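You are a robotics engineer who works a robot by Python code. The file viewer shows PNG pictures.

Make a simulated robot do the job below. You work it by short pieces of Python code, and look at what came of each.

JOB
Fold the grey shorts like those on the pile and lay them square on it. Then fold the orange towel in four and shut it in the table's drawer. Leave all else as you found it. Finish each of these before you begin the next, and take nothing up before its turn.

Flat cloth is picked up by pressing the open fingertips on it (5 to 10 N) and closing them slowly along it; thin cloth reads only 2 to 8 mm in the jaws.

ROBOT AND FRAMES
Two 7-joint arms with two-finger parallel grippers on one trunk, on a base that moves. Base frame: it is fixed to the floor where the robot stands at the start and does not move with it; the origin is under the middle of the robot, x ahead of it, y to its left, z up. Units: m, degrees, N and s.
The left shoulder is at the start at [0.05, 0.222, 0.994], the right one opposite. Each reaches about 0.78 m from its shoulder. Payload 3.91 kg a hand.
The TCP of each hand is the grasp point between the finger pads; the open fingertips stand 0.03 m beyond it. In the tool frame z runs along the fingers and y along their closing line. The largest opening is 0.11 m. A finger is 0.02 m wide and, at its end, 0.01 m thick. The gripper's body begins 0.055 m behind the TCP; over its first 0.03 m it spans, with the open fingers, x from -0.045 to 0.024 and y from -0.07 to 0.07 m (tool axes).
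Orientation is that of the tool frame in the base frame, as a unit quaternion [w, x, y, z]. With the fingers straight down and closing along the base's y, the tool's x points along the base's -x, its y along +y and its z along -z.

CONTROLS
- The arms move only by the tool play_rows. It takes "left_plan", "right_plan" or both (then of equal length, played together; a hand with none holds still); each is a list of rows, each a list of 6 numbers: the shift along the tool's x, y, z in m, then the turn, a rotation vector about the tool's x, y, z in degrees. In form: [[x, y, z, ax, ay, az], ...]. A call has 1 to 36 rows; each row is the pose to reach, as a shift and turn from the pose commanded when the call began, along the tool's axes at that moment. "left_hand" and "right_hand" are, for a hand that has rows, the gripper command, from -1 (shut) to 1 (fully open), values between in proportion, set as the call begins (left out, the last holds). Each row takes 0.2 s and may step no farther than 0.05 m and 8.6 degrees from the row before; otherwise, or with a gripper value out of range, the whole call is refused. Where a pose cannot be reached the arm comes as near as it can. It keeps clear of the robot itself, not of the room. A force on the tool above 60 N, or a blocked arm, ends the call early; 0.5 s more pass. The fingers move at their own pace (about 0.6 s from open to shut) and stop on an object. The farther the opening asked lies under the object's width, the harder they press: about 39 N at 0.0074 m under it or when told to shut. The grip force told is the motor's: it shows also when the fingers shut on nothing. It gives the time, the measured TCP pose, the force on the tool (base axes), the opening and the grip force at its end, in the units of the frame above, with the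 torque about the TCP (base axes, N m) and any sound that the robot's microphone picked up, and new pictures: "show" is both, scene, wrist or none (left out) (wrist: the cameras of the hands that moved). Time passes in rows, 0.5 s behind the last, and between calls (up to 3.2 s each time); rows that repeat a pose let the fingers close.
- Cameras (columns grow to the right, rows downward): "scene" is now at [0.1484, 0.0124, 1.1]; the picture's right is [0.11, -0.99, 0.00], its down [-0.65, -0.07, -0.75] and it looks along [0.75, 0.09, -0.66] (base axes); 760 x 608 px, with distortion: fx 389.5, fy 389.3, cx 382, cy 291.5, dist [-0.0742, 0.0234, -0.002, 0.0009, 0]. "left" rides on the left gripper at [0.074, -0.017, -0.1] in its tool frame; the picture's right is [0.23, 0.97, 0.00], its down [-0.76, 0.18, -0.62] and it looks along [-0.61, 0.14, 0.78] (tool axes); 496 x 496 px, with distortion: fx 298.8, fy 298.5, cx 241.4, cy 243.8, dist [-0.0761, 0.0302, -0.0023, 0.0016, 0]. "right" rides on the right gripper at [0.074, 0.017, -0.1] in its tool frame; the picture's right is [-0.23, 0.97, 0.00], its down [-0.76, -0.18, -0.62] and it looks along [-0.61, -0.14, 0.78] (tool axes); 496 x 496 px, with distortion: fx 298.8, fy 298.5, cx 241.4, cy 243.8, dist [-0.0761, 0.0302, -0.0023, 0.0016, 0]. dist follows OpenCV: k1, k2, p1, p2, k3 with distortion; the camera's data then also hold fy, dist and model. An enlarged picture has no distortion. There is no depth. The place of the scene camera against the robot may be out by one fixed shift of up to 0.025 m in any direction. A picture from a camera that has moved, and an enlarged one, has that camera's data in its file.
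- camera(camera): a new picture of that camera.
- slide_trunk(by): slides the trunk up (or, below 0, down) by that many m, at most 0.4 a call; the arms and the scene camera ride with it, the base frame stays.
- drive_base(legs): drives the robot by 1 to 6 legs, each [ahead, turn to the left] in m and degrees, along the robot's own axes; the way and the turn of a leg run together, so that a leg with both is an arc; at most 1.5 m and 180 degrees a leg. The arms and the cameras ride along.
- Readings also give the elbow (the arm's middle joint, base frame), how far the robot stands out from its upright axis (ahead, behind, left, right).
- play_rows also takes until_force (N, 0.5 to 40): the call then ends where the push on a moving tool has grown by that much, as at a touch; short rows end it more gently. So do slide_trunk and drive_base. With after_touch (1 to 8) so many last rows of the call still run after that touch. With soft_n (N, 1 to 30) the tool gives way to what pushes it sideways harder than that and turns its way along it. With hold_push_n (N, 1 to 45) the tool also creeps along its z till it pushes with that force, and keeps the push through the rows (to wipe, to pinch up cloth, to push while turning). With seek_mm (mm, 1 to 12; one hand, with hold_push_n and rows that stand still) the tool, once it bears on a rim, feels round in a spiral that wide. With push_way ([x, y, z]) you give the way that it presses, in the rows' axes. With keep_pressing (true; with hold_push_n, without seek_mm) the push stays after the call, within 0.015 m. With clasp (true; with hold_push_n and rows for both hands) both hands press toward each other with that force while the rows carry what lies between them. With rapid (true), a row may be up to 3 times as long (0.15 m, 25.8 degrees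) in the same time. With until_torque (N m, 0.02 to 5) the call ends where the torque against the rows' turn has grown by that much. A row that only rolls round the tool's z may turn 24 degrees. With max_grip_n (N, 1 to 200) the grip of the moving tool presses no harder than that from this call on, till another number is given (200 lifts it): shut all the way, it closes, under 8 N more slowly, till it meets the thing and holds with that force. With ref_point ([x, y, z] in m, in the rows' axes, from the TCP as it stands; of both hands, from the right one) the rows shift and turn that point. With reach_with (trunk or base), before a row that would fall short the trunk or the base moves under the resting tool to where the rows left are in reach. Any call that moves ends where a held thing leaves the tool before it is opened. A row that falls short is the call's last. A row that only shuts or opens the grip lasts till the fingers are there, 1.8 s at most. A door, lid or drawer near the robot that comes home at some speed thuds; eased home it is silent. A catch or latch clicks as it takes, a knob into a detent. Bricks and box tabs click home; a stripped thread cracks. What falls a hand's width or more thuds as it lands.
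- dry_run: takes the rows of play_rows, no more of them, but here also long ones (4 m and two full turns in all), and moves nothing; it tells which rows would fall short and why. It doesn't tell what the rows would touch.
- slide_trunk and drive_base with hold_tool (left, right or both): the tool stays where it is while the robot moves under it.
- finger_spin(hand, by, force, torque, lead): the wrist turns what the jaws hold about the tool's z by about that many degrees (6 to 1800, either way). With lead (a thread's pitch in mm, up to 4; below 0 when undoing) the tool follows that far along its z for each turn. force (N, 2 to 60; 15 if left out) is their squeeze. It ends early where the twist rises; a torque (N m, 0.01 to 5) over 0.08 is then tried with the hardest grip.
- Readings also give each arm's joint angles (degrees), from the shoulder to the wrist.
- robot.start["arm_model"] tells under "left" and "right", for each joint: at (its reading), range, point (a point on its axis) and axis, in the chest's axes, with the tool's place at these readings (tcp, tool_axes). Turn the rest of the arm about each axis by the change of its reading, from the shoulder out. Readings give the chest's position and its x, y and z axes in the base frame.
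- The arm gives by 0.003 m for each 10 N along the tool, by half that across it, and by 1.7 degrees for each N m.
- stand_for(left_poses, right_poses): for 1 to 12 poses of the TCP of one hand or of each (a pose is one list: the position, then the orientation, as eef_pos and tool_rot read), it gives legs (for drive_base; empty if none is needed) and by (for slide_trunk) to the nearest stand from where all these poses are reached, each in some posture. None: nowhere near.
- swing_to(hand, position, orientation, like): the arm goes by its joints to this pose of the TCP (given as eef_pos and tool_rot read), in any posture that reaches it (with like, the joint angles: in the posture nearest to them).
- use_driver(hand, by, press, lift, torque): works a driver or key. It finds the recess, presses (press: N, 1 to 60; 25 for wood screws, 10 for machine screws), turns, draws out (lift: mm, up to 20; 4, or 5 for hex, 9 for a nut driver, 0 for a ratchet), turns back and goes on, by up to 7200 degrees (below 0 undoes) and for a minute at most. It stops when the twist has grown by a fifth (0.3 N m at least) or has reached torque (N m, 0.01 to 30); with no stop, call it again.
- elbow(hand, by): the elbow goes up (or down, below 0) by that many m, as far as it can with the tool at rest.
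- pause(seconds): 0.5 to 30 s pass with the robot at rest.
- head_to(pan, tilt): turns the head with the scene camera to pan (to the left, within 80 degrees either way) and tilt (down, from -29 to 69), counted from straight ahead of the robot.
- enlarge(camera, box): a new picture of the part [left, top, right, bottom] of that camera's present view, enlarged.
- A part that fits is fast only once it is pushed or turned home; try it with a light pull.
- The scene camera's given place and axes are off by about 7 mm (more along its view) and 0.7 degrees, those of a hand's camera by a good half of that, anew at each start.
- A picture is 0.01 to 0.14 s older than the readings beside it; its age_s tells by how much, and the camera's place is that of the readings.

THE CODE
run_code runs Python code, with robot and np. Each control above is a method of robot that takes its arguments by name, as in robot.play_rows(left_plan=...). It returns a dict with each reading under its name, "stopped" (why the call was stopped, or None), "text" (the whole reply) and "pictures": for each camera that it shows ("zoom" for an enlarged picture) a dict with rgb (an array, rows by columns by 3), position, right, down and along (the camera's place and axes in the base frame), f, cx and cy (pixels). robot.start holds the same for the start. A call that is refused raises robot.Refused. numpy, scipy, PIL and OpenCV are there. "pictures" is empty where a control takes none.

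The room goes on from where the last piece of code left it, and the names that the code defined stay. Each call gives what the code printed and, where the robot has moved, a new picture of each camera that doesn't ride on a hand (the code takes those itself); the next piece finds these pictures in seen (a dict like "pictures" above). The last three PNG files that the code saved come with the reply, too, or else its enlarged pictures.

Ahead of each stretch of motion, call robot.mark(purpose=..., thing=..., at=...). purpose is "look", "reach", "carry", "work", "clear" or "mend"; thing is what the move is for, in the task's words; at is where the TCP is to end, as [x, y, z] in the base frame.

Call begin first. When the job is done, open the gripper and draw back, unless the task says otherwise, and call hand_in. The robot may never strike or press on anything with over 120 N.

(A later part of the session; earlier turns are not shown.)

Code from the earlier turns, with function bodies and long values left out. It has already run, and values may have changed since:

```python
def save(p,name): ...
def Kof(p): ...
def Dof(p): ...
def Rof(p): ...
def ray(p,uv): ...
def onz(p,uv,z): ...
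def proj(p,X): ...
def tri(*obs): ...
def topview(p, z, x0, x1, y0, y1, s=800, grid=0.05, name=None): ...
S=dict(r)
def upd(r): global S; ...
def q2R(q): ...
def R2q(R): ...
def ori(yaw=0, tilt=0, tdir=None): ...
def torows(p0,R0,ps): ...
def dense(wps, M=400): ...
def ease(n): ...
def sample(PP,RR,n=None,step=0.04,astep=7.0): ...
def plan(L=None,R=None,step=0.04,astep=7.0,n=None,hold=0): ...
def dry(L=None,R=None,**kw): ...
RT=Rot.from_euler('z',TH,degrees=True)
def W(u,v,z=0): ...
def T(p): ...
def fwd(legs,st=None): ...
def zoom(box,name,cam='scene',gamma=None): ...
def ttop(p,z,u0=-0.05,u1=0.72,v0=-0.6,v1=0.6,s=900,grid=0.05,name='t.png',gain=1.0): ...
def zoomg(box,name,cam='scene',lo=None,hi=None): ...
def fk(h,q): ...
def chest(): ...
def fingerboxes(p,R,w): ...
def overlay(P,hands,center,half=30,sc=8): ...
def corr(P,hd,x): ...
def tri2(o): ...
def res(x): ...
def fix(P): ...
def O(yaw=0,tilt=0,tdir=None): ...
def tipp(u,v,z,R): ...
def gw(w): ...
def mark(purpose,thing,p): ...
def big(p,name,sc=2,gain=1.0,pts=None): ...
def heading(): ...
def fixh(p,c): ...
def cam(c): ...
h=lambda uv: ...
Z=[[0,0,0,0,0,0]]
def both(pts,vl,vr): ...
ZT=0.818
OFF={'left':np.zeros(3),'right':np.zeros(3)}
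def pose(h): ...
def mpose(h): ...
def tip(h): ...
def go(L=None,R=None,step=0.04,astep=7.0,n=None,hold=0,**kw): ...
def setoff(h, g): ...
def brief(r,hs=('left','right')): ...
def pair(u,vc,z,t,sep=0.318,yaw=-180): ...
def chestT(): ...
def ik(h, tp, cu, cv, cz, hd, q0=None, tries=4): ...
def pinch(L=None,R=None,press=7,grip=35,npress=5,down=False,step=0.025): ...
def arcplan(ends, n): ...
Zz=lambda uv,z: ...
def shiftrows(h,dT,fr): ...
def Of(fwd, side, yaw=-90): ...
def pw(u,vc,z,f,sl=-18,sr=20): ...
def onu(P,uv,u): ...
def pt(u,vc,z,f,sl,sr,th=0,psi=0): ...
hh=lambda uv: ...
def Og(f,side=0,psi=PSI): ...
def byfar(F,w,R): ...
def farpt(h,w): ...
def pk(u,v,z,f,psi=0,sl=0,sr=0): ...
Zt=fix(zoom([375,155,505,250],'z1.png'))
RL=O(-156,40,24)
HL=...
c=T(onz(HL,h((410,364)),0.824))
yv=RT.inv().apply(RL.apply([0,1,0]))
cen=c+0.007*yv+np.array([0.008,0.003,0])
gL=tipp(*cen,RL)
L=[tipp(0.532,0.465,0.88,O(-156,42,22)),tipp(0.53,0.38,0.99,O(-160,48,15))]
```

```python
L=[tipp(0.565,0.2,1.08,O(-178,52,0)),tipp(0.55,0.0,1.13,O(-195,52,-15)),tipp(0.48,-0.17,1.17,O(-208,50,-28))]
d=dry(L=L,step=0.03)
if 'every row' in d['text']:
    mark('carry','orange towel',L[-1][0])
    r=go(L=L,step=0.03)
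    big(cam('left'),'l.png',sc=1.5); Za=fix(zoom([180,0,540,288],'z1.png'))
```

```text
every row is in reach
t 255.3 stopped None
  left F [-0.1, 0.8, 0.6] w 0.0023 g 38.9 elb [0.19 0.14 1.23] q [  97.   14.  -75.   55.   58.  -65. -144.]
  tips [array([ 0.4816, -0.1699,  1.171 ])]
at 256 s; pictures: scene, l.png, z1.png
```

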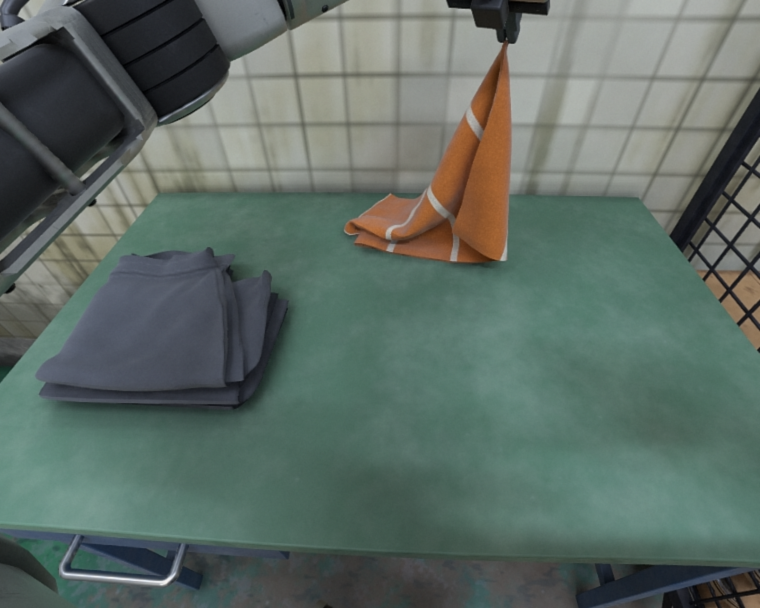

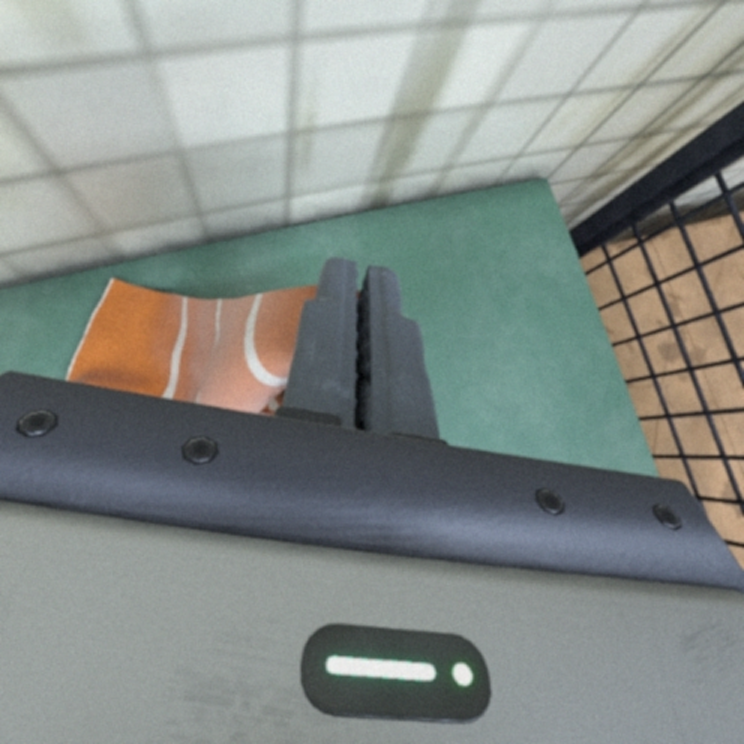

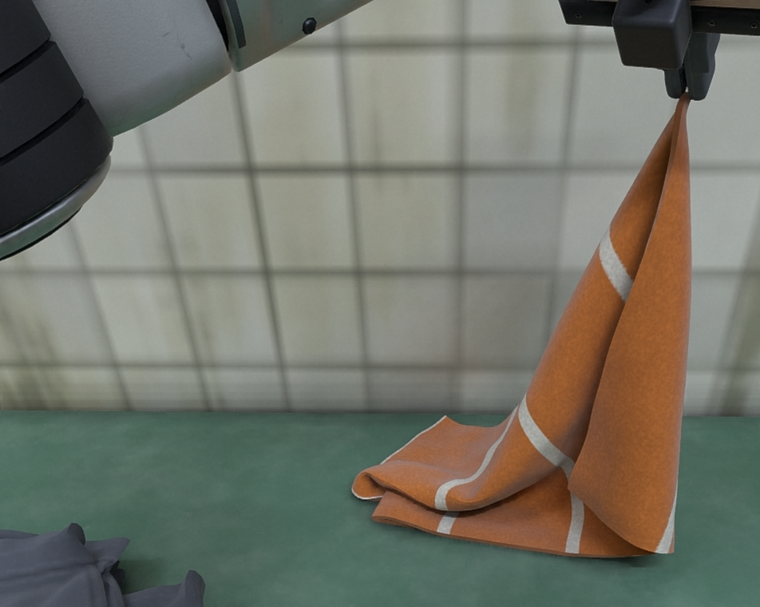

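```python
g=tip('left')
for u in(0.38,0.41,0.44,0.47):
    p=onu(Za,(568,485),u); print(p,np.linalg.norm(p-g), onu(Za,(660,553),u))
print(T(onz(Za,[(373,518),(445,531),(572,552),(640,557),(446,416),(353,492)],0.823)))
HL=cam('left'); print(T(onz(HL,hh([(112,278),(186,297),(260,293),(68,378)]),0.823)))
Zb=fix(zoom([420,170,540,275],'z1.png'))
```

```text
[ 0.38  -0.099  0.938] 0.2639224183092571 [ 0.38  -0.18   0.872]
[ 0.41  -0.105  0.917] 0.271794544605624 [ 0.41  -0.191  0.846]
[ 0.44  -0.11   0.895] 0.28550552900576676 [ 0.44  -0.201  0.821]
[ 0.47  -0.116  0.873] 0.3030902473931954 [ 0.47  -0.212  0.795]
[[ 0.4873  0.0611  0.823 ]
 [ 0.4679 -0.0073  0.823 ]
 [ 0.4382 -0.1217  0.823 ]
 [ 0.4316 -0.1814  0.823 ]
 [ 0.6702 -0.0076  0.823 ]
 [ 0.5286  0.0838  0.823 ]]
[[ 0.6714 -0.0136  0.823 ]
 [ 0.6292 -0.083   0.823 ]
 [ 0.6118 -0.1612  0.823 ]
 [ 0.5775  0.0534  0.823 ]]
at 259 s; pictures: z1.png
```

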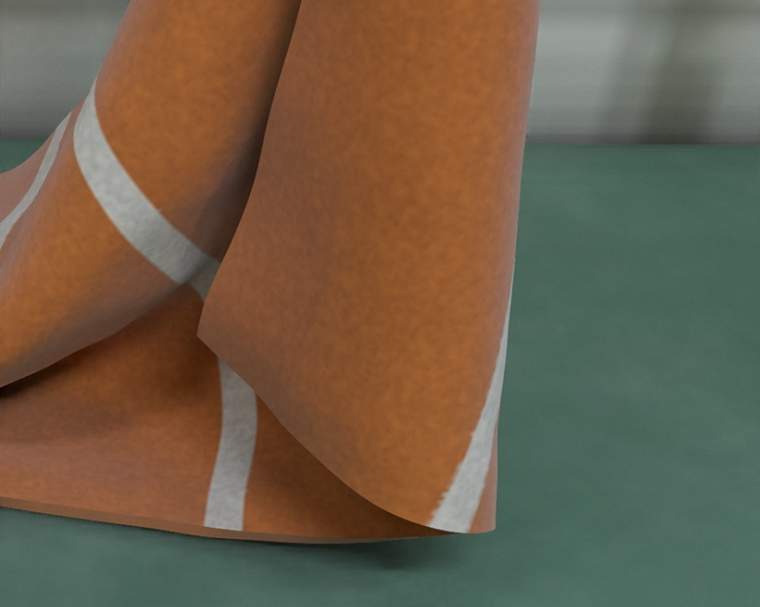

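```python
L=[tipp(0.36,-0.235,1.08,O(-205,42,-38)),tipp(0.22,-0.295,0.94,O(-200,38,-52)),tipp(0.135,-0.33,0.85,O(-195,36,-60))]
R_=[tipp(-0.06,-0.47,0.99,O(-125,8,0))]
d=dry(L=L,R=R_,step=0.03)
if 'every row' in d['text']:
    mark('carry','orange towel',L[-1][0])
    pl=plan(L=L,step=0.03); n=len(pl['left_plan']); pr=plan(R=R_,n=n//2,hold=n-n//2)
    r=upd(robot.play_rows(**pl,**pr)); brief(r); print(tip('left'),tip('right'))
    big(cam('left'),'l.png',sc=1.5)
```

```text
every row is in reach
t 264.4 stopped None
  left F [0.3, -1.8, -0.1] w 0.002 g 39.3 elb [0.13 0.07 1.05] q [ 62.  -4. -89.  80.  34. -63. -84.]
  right F [0.3, 1.4, -0.3] w 0.0554 g 0.1 elb [-0.38 -0.5   1.18] q [104.  97. -99. 126. -90.  88. -46.]
[ 0.1351 -0.3287  0.8495] [-0.0597 -0.4699  0.9902]
at 265 s; pictures: scene, l.png
```

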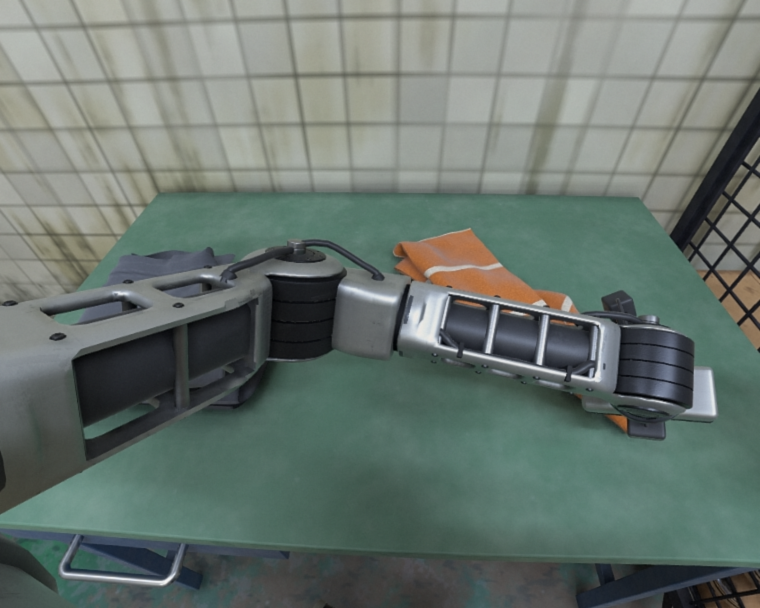

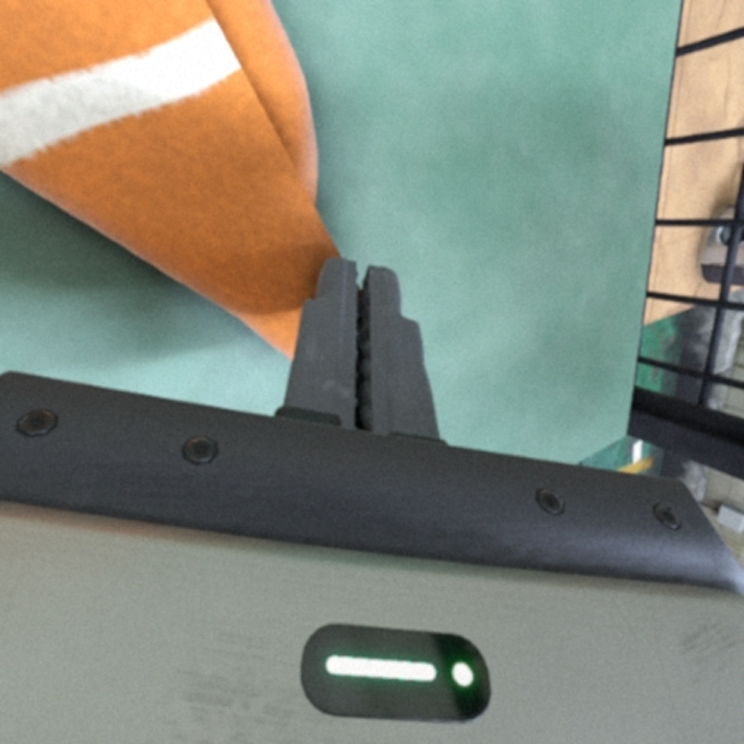

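```python
L=[tipp(0.06,-0.345,0.837,O(-195,30,-62))]
d=dry(L=L,step=0.03)
if 'every row' in d['text']:
    mark('carry','orange towel',L[-1][0])
    r=go(L=L,step=0.025)
    mark('reach','orange towel',W(0.36,0.08,0.99))
    r=upd(robot.play_rows(left_plan=Z*2,left_hand=gw(0.05)))
    r=go(L=[tipp(0.06,-0.33,0.90,O(-195,30,-62)),tipp(0.25,-0.08,0.98,O(-190,28,-35)),tipp(0.36,0.10,0.97,O(-190,30,-20))],step=0.045)
    P17=cam('scene'); ttop(P17,ZT+0.008,u0=-0.05,u1=0.6,v0=-0.55,v1=0.15,s=1300,gain=1.1)
    Za=fix(zoom([380,220,700,476],'z1.png'))
```

```text
every row is in reach
t 268.6 stopped None
  left F [0.8, -0.8, -0.3] w 0.002 g 39.6 elb [0.09 0.03 1.04] q [ 59. -13. -91.  77.  36. -70. -80.]
  tips [array([ 0.0591, -0.3444,  0.8375])]
t 273.1 stopped None
  left F [-0.7, -1.0, 0.5] w 0.0499 g 0.1 elb [0.12 0.39 1.14] q [  70.   64.  -71.  110.   61.  -72. -123.]
  tips [array([0.3612, 0.1007, 0.9669])]
at 273 s; pictures: scene, t.png, z1.png
```

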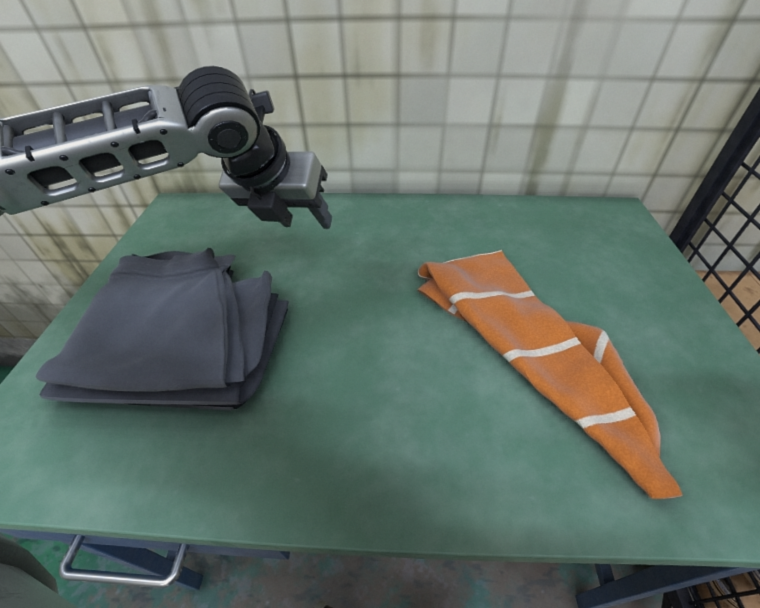

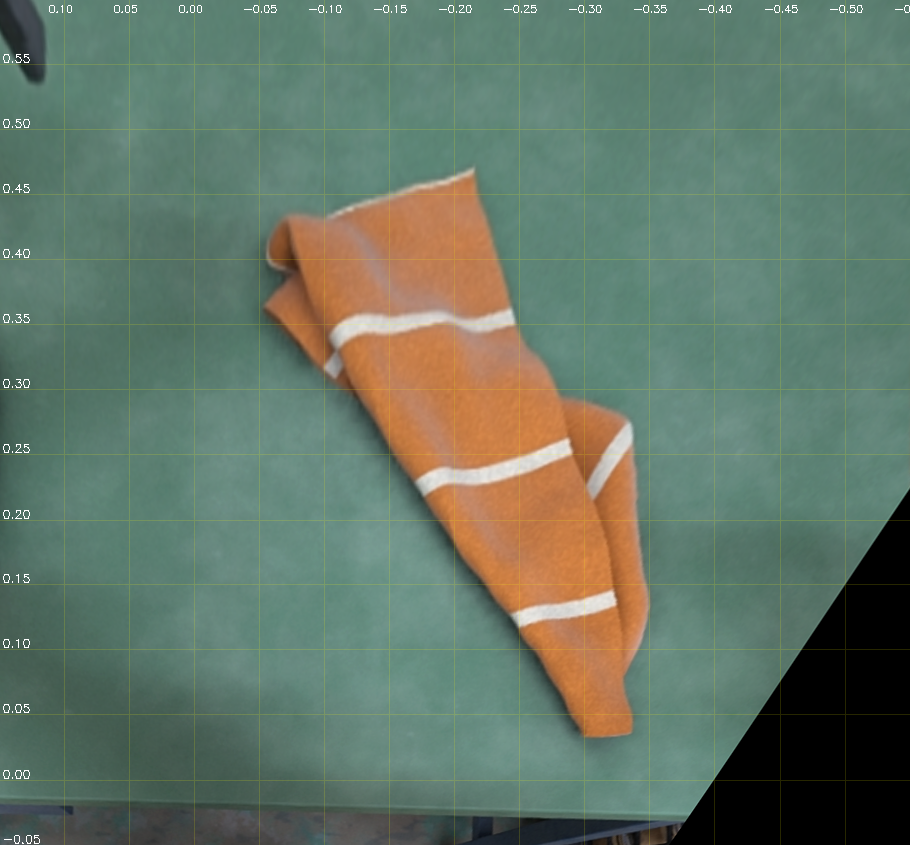

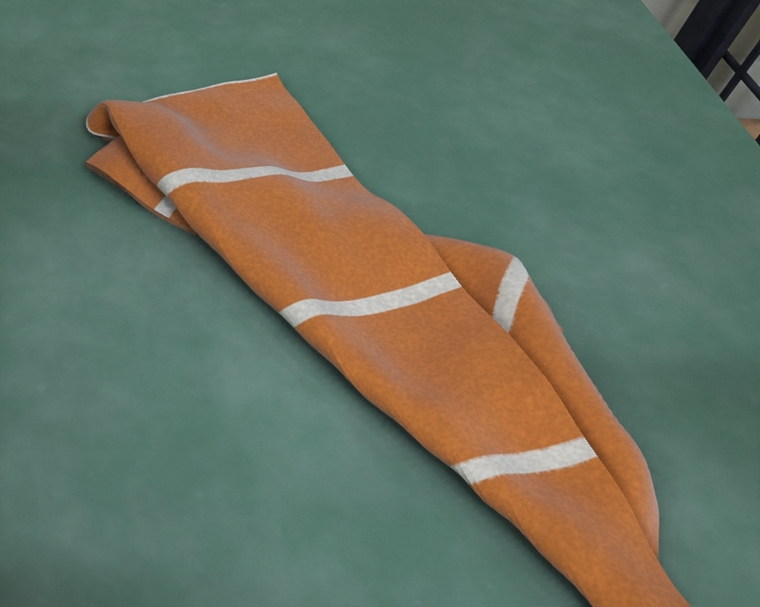

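```python
import inspect
P=cam('scene'); big(P,'a.png',1.5)
ttop(P,0.825,u0=-0.1,u1=0.65,v0=-0.6,v1=0.2,s=1100,name='b.png')
print(chestT(),tip('left'),tip('right'))
print(S['left_joint angles'],S['right_joint angles'])
```

```text
(array([-0.2286,  0.0034,  1.1892]), np.float64(-20.20768645814727)) [0.3612 0.1007 0.9669] [-0.0599 -0.4701  0.9902]
[69.9, 64.0, -71.4, 109.8, 60.8, -72.1, -123.1] [104.0, 97.1, -98.8, 126.5, -89.8, 87.3, -45.8]
at 273 s; pictures: a.png, b.png
```

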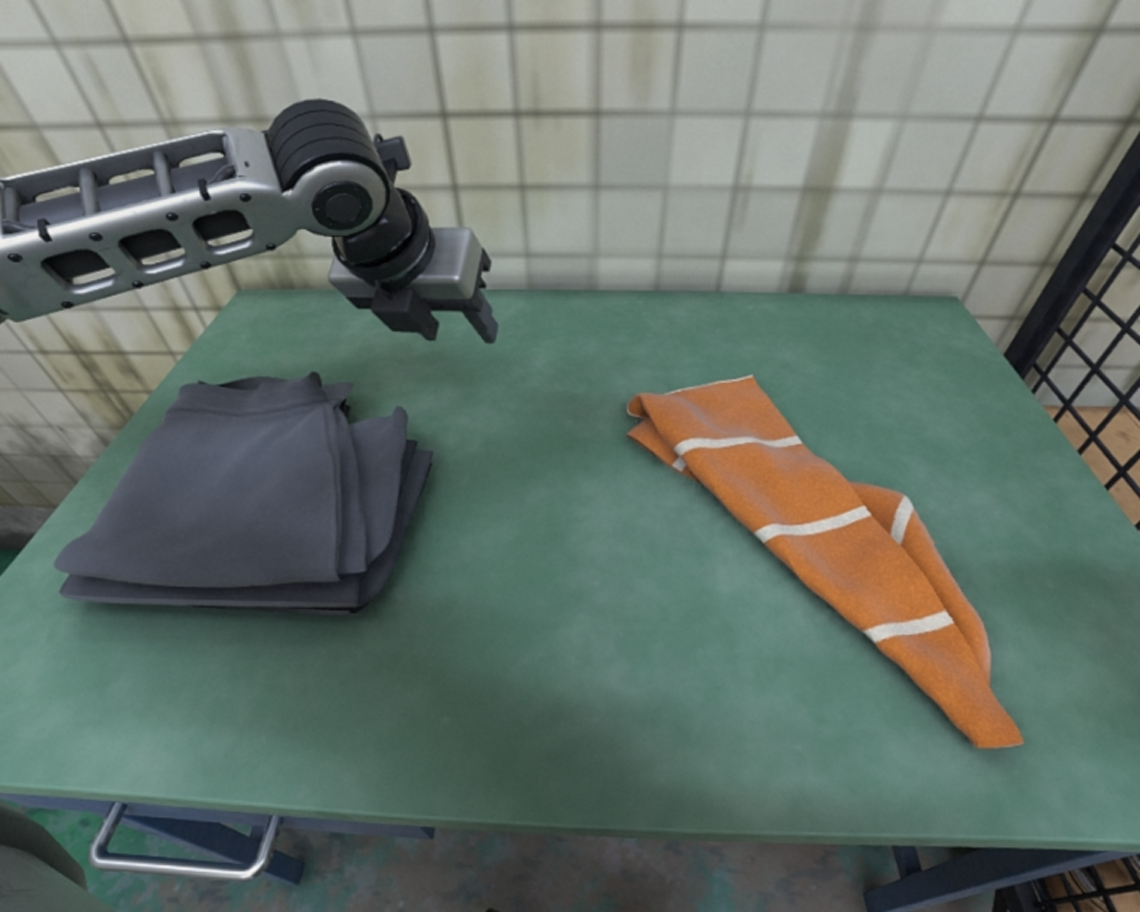

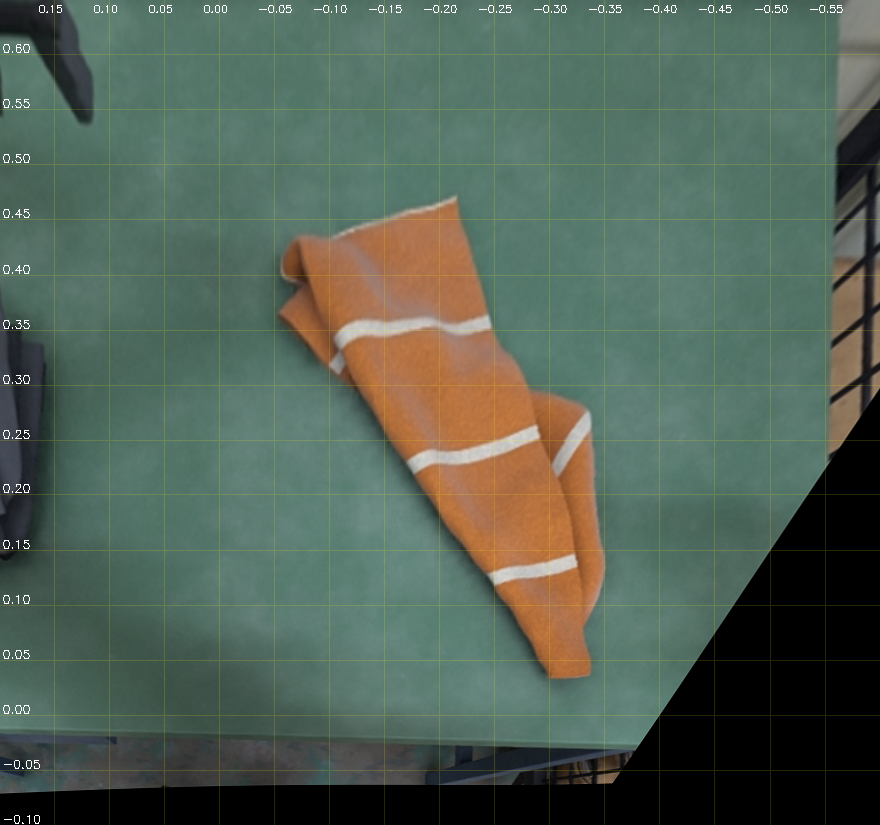

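```python
PR=cam('right'); PL=cam('left')
big(PR,'a.png',2,1.2); big(PL,'c.png',2,1.2)
pz=zoom([590,400,720,520],'b.png')
c,hd=chestT()
for cz in (1.19,1.12,1.05):
  for yaw,t,td in [(-200,45,-20),(-200,50,-20),(-210,45,-30),(-210,40,-30),(-190,50,-10),(-190,45,-20),(-180,45,-15),(-215,35,-35)]:
    e,q,pts=ik('left',tipp(0.447,-0.207,0.828,O(yaw,t,td)),c[0],c[1],cz,hd)
    print(cz,yaw,t,td,round(e,1),np.round(q),np.round(pts[3],2))
```

```text
1.19 -200 45 -20 0.0 [  67.   -3.  -87.   33.   33.  -42. -119.] [0.14 0.07 1.07]
1.19 -200 50 -20 0.0 [  65.   -1.  -88.   37.   23.  -41. -110.] [0.14 0.08 1.06]
1.19 -210 45 -30 0.0 [  66.    2.  -85.   38.   39.  -37. -133.] [0.15 0.09 1.07]
1.19 -210 40 -30 0.0 [  68.   -2.  -83.   30.   48.  -39. -143.] [0.14 0.07 1.08]
1.19 -190 50 -10 0.0 [  66.   -9.  -92.   25.   25.  -45. -102.] [0.12 0.04 1.07]
1.19 -190 45 -20 0.0 [  66.   -3.  -85.   33.   32.  -42. -110.] [0.14 0.07 1.07]
1.19 -180 45 -15 0.0 [  67.   -7.  -86.   27.   31.  -44. -100.] [0.13 0.05 1.08]
1.19 -215 35 -35 0.0 [  70.   -8.  -78.   16.   62.  -40. -166.] [0.13 0.04 1.09]
1.12 -200 45 -20 0.0 [  72.    3.  -84.   48.   35.  -53. -120.] [0.16 0.09 1.03]
1.12 -200 50 -20 0.0 [  70.    5.  -85.   52.   27.  -52. -113.] [0.16 0.1  1.02]
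1.12 -210 45 -30 0.0 [  72.    8.  -83.   51.   41.  -47. -132.] [0.17 0.12 1.03]
1.12 -210 40 -30 0.0 [  73.    5.  -82.   45.   48.  -50. -139.] [0.17 0.1  1.04]
1.12 -190 50 -10 0.0 [  74.   -1.  -92.   45.   29.  -57. -102.] [0.15 0.07 1.04]
1.12 -190 45 -20 0.0 [  72.    3.  -83.   48.   35.  -53. -110.] [0.16 0.09 1.03]
1.12 -180 45 -15 0.0 [  72.    1.  -83.   44.   32.  -56. -101.] [0.16 0.08 1.03]
1.12 -215 35 -35 0.0 [  76.    2.  -85.   37.   63.  -50. -153.] [0.17 0.09 1.05]
1.05 -200 45 -20 0.0 [  79.    6.  -82.   54.   40.  -61. -122.] [0.17 0.11 0.99]
1.05 -200 50 -20 0.0 [  77.    8.  -83.   59.   33.  -59. -116.] [0.18 0.12 0.98]
1.05 -210 45 -30 0.0 [  78.   10.  -80.   58.   45.  -55. -134.] [0.18 0.13 0.99]
1.05 -210 40 -30 0.0 [  79.    8.  -79.   51.   52.  -58. -140.] [0.18 0.11 1.  ]
1.05 -190 50 -10 0.0 [  78.    2.  -85.   53.   31.  -65. -107.] [0.17 0.09 0.99]
1.05 -190 45 -20 0.0 [  78.    6.  -80.   54.   39.  -61. -113.] [0.17 0.11 0.99]
1.05 -180 45 -15 0.0 [  78.    3.  -80.   52.   37.  -64. -103.] [0.17 0.09 0.99]
1.05 -215 35 -35 0.0 [  81.    5.  -77.   44.   60.  -60. -153.] [0.17 0.1  1.01]
at 273 s; pictures: a.png, c.png, b.png
```

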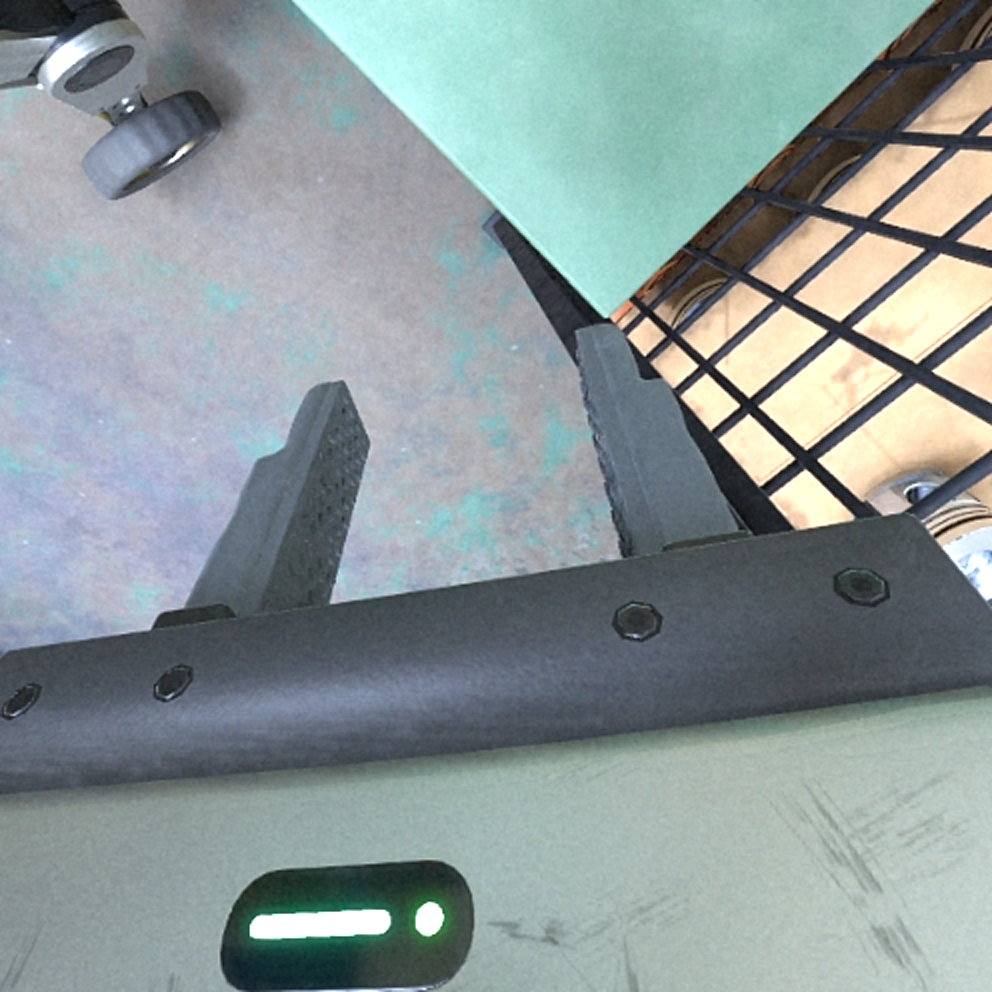

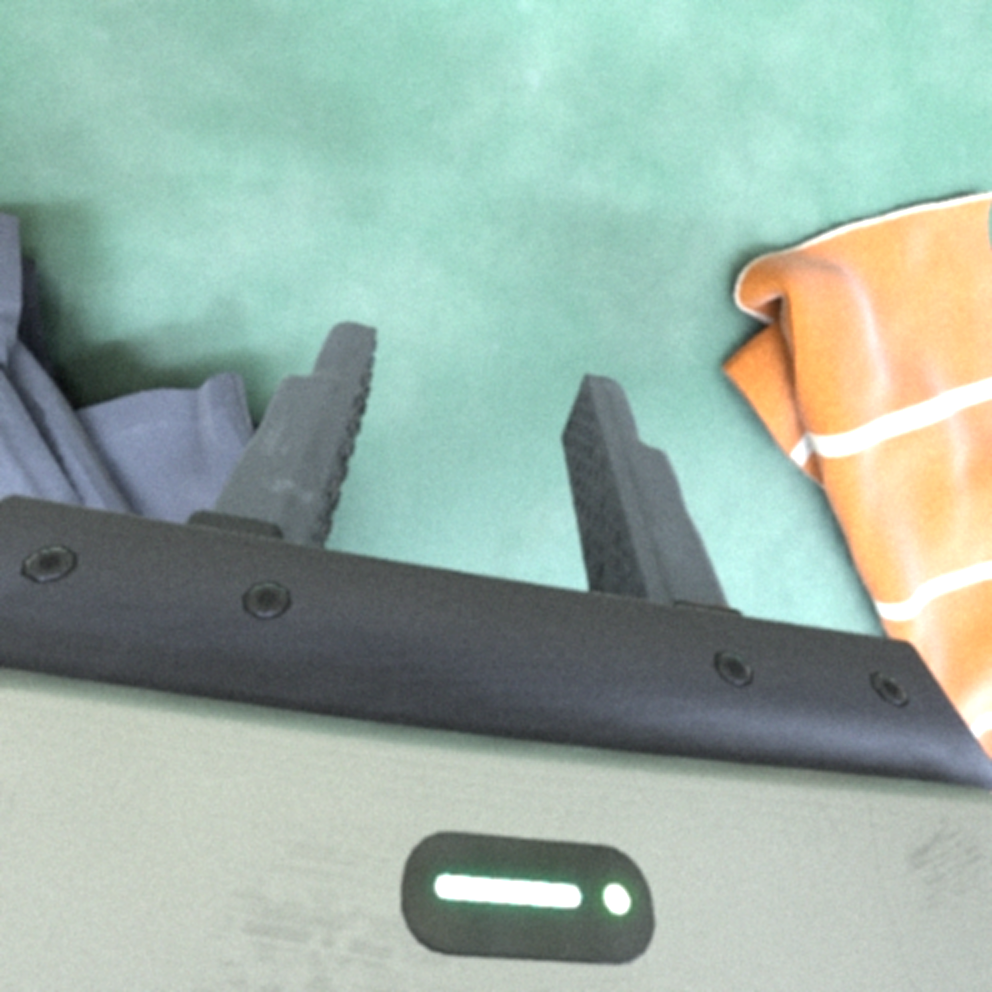

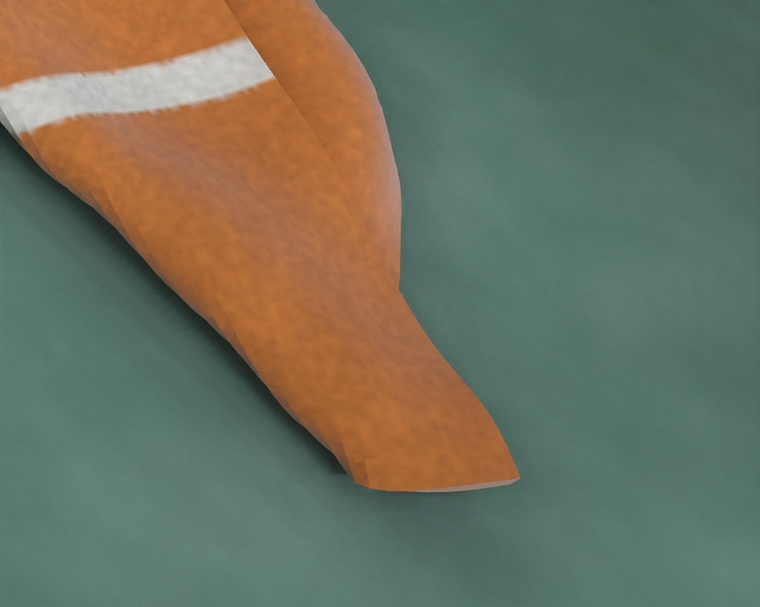

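```python
RL=O(-190,47,-10); RR_=O(-173,4,90)
gL=tipp(0.447,-0.208,0.833,RL); gR=tipp(0.049,-0.331,0.83,RR_)
pL=tipp(0.425,-0.198,0.875,RL); pR=tipp(0.049,-0.333,0.875,RR_)
mL=tipp(0.40,-0.10,0.94,O(-190,42,-15)); mR=tipp(0.02,-0.37,0.94,O(-158,5,40))
d=dry(L=[mL,pL,gL],R=[mR,pR,gR])
if 'every row' in d['text']:
    mark('reach','orange towel, two corners of a long edge',gL[0])
    go(L=[mL,pL],R=[mR,pR],left_hand=gw(0.05),right_hand=gw(0.038))
    PL=cam('left'); PR=cam('right'); P=cam('scene')
    big(PL,'a.png',2,1.0,fingerboxes(*gL,0.05)); big(PR,'b.png',2,1.0,fingerboxes(*gR,0.038))
```

```text
every row is in reach
t 275.5 stopped None
  left F [-0.3, -0.7, 1.3] w 0.0499 g 0.0 elb [0.15 0.09 1.08] q [  68.    2.  -84.   50.   24.  -61. -104.]
  right F [0.7, 0.7, 0.7] w 0.0382 g 0.0 elb [-0.17 -0.51  1.18] q [  90.   57. -109.  116.  -95.   70.   32.]
  tips [array([ 0.4262, -0.198 ,  0.8747]), array([ 0.049 , -0.3322,  0.8754])]
at 275 s; pictures: scene, a.png, b.png
```

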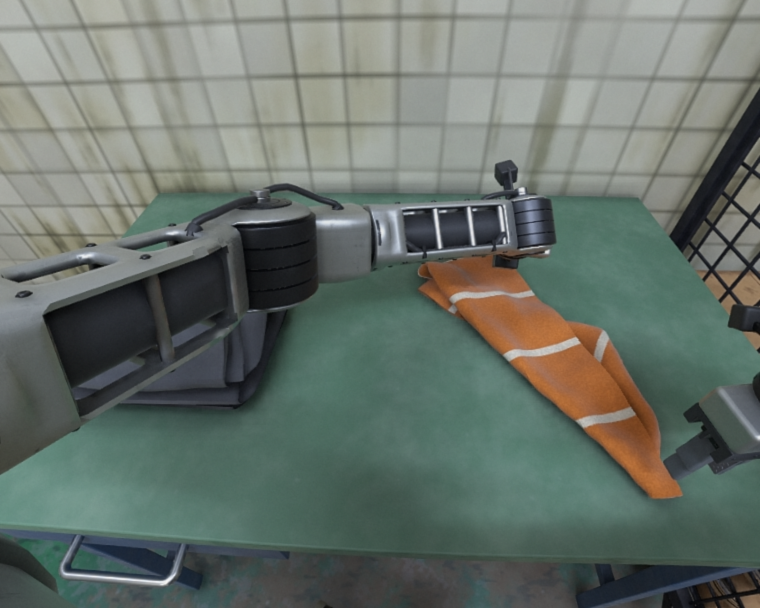

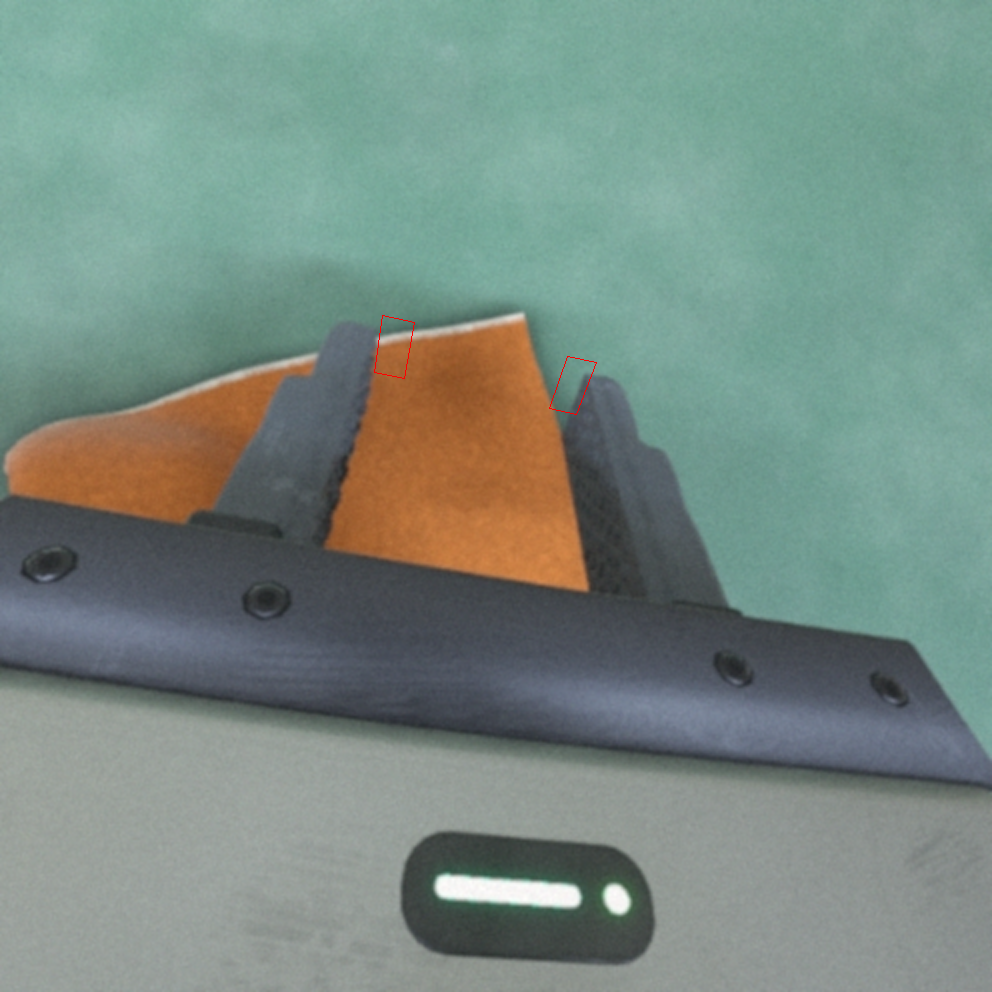

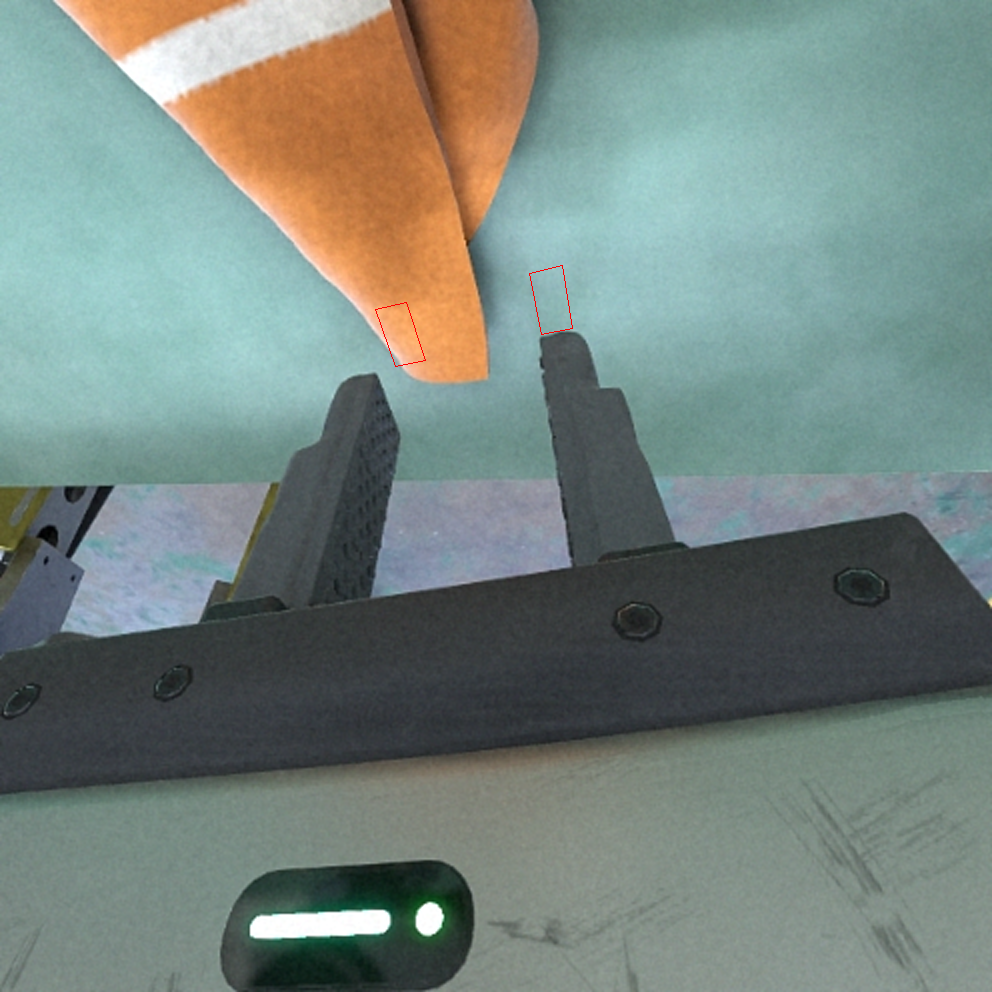

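```python
pzA=fix(zoom([620,430,720,510],'z.png')) if False else None
X,e=tri2([(P,np.array([682.3,496.0])),(PR,h((487,379)))]); print('A',T(X),e)
X,e=tri2([(P,np.array([652.,497.5])),(PR,h((412,379)))]); print('A left',T(X),e)
print('D',T(onz(PL,h((524,314)),0.824)), T(onz(PL,h((588,588)),0.824)), T(onz(PL,h((377,340)),0.824)))
for uv in [(487,379),(412,379),(470,245),(340,290),(480,300)]: print(uv,T(onz(PR,h(uv),0.825)),T(onz(PR,h(uv),0.84)))
z=zoom([150,80,310,240],'a.png','right')
z2=zoom([610,420,730,516],'b.png')
```

```text
A [ 0.0312 -0.3316  0.8333] [ 2.271   1.1997 -3.2024 -3.043 ]
A left [ 0.0308 -0.3038  0.8255] [ 4.2157  2.7077 -6.2547 -5.8897]
D [ 0.4703 -0.224   0.824 ] [ 0.3744 -0.2439  0.824 ] [ 0.4581 -0.173   0.824 ]
(487, 379) [ 0.025 -0.332  0.825] [ 0.033  -0.3339  0.84  ]
(412, 379) [ 0.0269 -0.3063  0.825 ] [ 0.0348 -0.3102  0.84  ]
(470, 245) [ 0.0698 -0.3317  0.825 ] [ 0.074  -0.3336  0.84  ]
(340, 290) [ 0.0599 -0.289   0.825 ] [ 0.065  -0.2944  0.84  ]
(480, 300) [ 0.0527 -0.3328  0.825 ] [ 0.0584 -0.3345  0.84  ]
at 275 s; pictures: a.png, b.png
```

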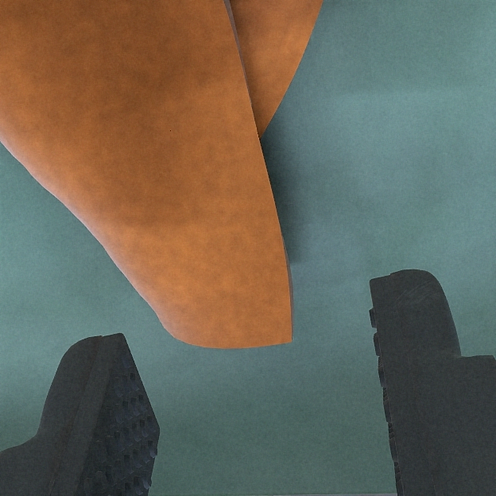

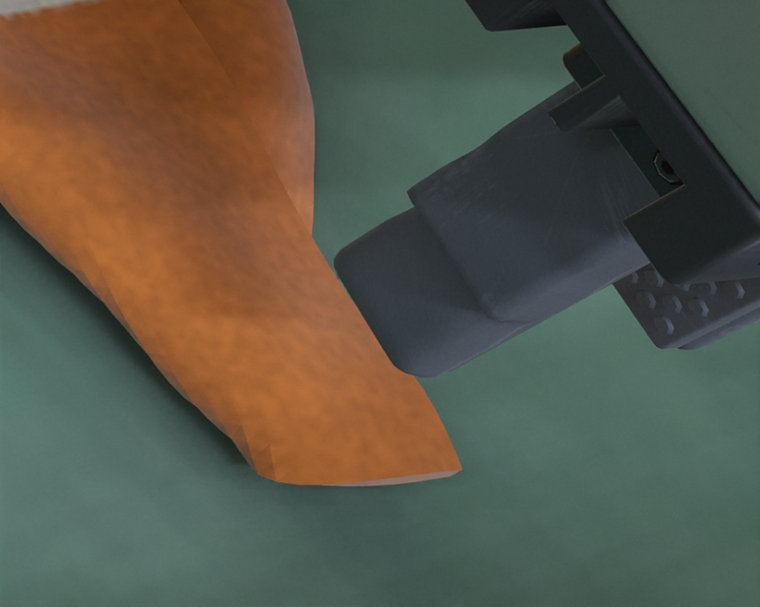

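```python
gL=tipp(0.446,-0.214,0.833,RL); gR=tipp(0.048,-0.332,0.833,RR_)
mark('reach','orange towel, two corners of a long edge',gL[0])
go(L=[gL],R=[gR],step=0.025)
def squeeze(hs,gs,press=7,down=False,npress=4):
    ex={}
    if down: ex['push_way']=[float(x) for x in mpose(hs[-1])[1].inv().apply([0,0,-1])]
    r=upd(robot.play_rows(**{h+'_plan':Z*npress for h in hs},hold_push_n=press,**ex)); brief(r,hs); print([tip(h) for h in hs])
    kw={h+'_plan':Z*6 for h in hs}; kw.update({h+'_hand':-1 for h in hs})
    r=upd(robot.play_rows(**kw,hold_push_n=press,max_grip_n=200,**ex)); brief(r,hs); print([tip(h) for h in hs])
    for h_,g in zip(hs,gs):
        if down: d=np.array(g[0])-mpose(h_)[0]; d[2]=-0.003; OFF[h_]=d
        else: setoff(h_,g)
squeeze(['left'],[gL],down=True)
squeeze(['right'],[gR],press=6)
PL=cam('left'); PR=cam('right')
big(PL,'a.png',2); big(PR,'b.png',2); print(OFF)
```

```text
t 276.3 stopped None
  left F [-0.4, -0.9, 2.3] w 0.0499 g 0.1 elb [0.11 0.02 1.08] q [  66.  -13.  -84.   19.   25.  -44. -110.]
  right F [1.2, -0.3, 0.8] w 0.0382 g 0.0 elb [-0.16 -0.5   1.17] q [  86.   54. -113.  112.  -99.   65.   32.]
  tips [array([ 0.4462, -0.2131,  0.8331]), array([ 0.0485, -0.3324,  0.8329])]
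t 277.5 stopped None
  left F [-1.6, -1.0, 5.5] w 0.0499 g 0.2 elb [0.1  0.01 1.08] q [  66.  -16.  -83.   12.   26.  -42. -112.]
[array([ 0.4468, -0.2135,  0.8306])]
t 283.7 stopped None
  left F [-0.5, -1.4, 7.0] w 0.0066 g 11.8 elb [0.1  0.01 1.08] q [  66.  -17.  -84.   11.   25.  -41. -112.]
[array([ 0.447 , -0.2142,  0.8304])]
t 284.7 stopped None
  right F [0.9, 0.2, 1.5] w 0.0382 g 0.0 elb [-0.16 -0.5   1.17] q [  85.   54. -113.  112. -100.   64.   32.]
[array([ 0.0474, -0.3321,  0.8271])]
t 287.5 stopped None
  right F [0.0, -1.8, 5.2] w 0.0023 g 38.8 elb [-0.16 -0.5   1.16] q [  85.   54. -113.  112. -100.   64.   32.]
[array([ 0.0483, -0.3318,  0.8248])]
{'left': array([-0.0007,  0.0004, -0.003 ]), 'right': array([-0.0003,  0.0006, -0.003 ])}
at 288 s; pictures: scene, a.png, b.png
```

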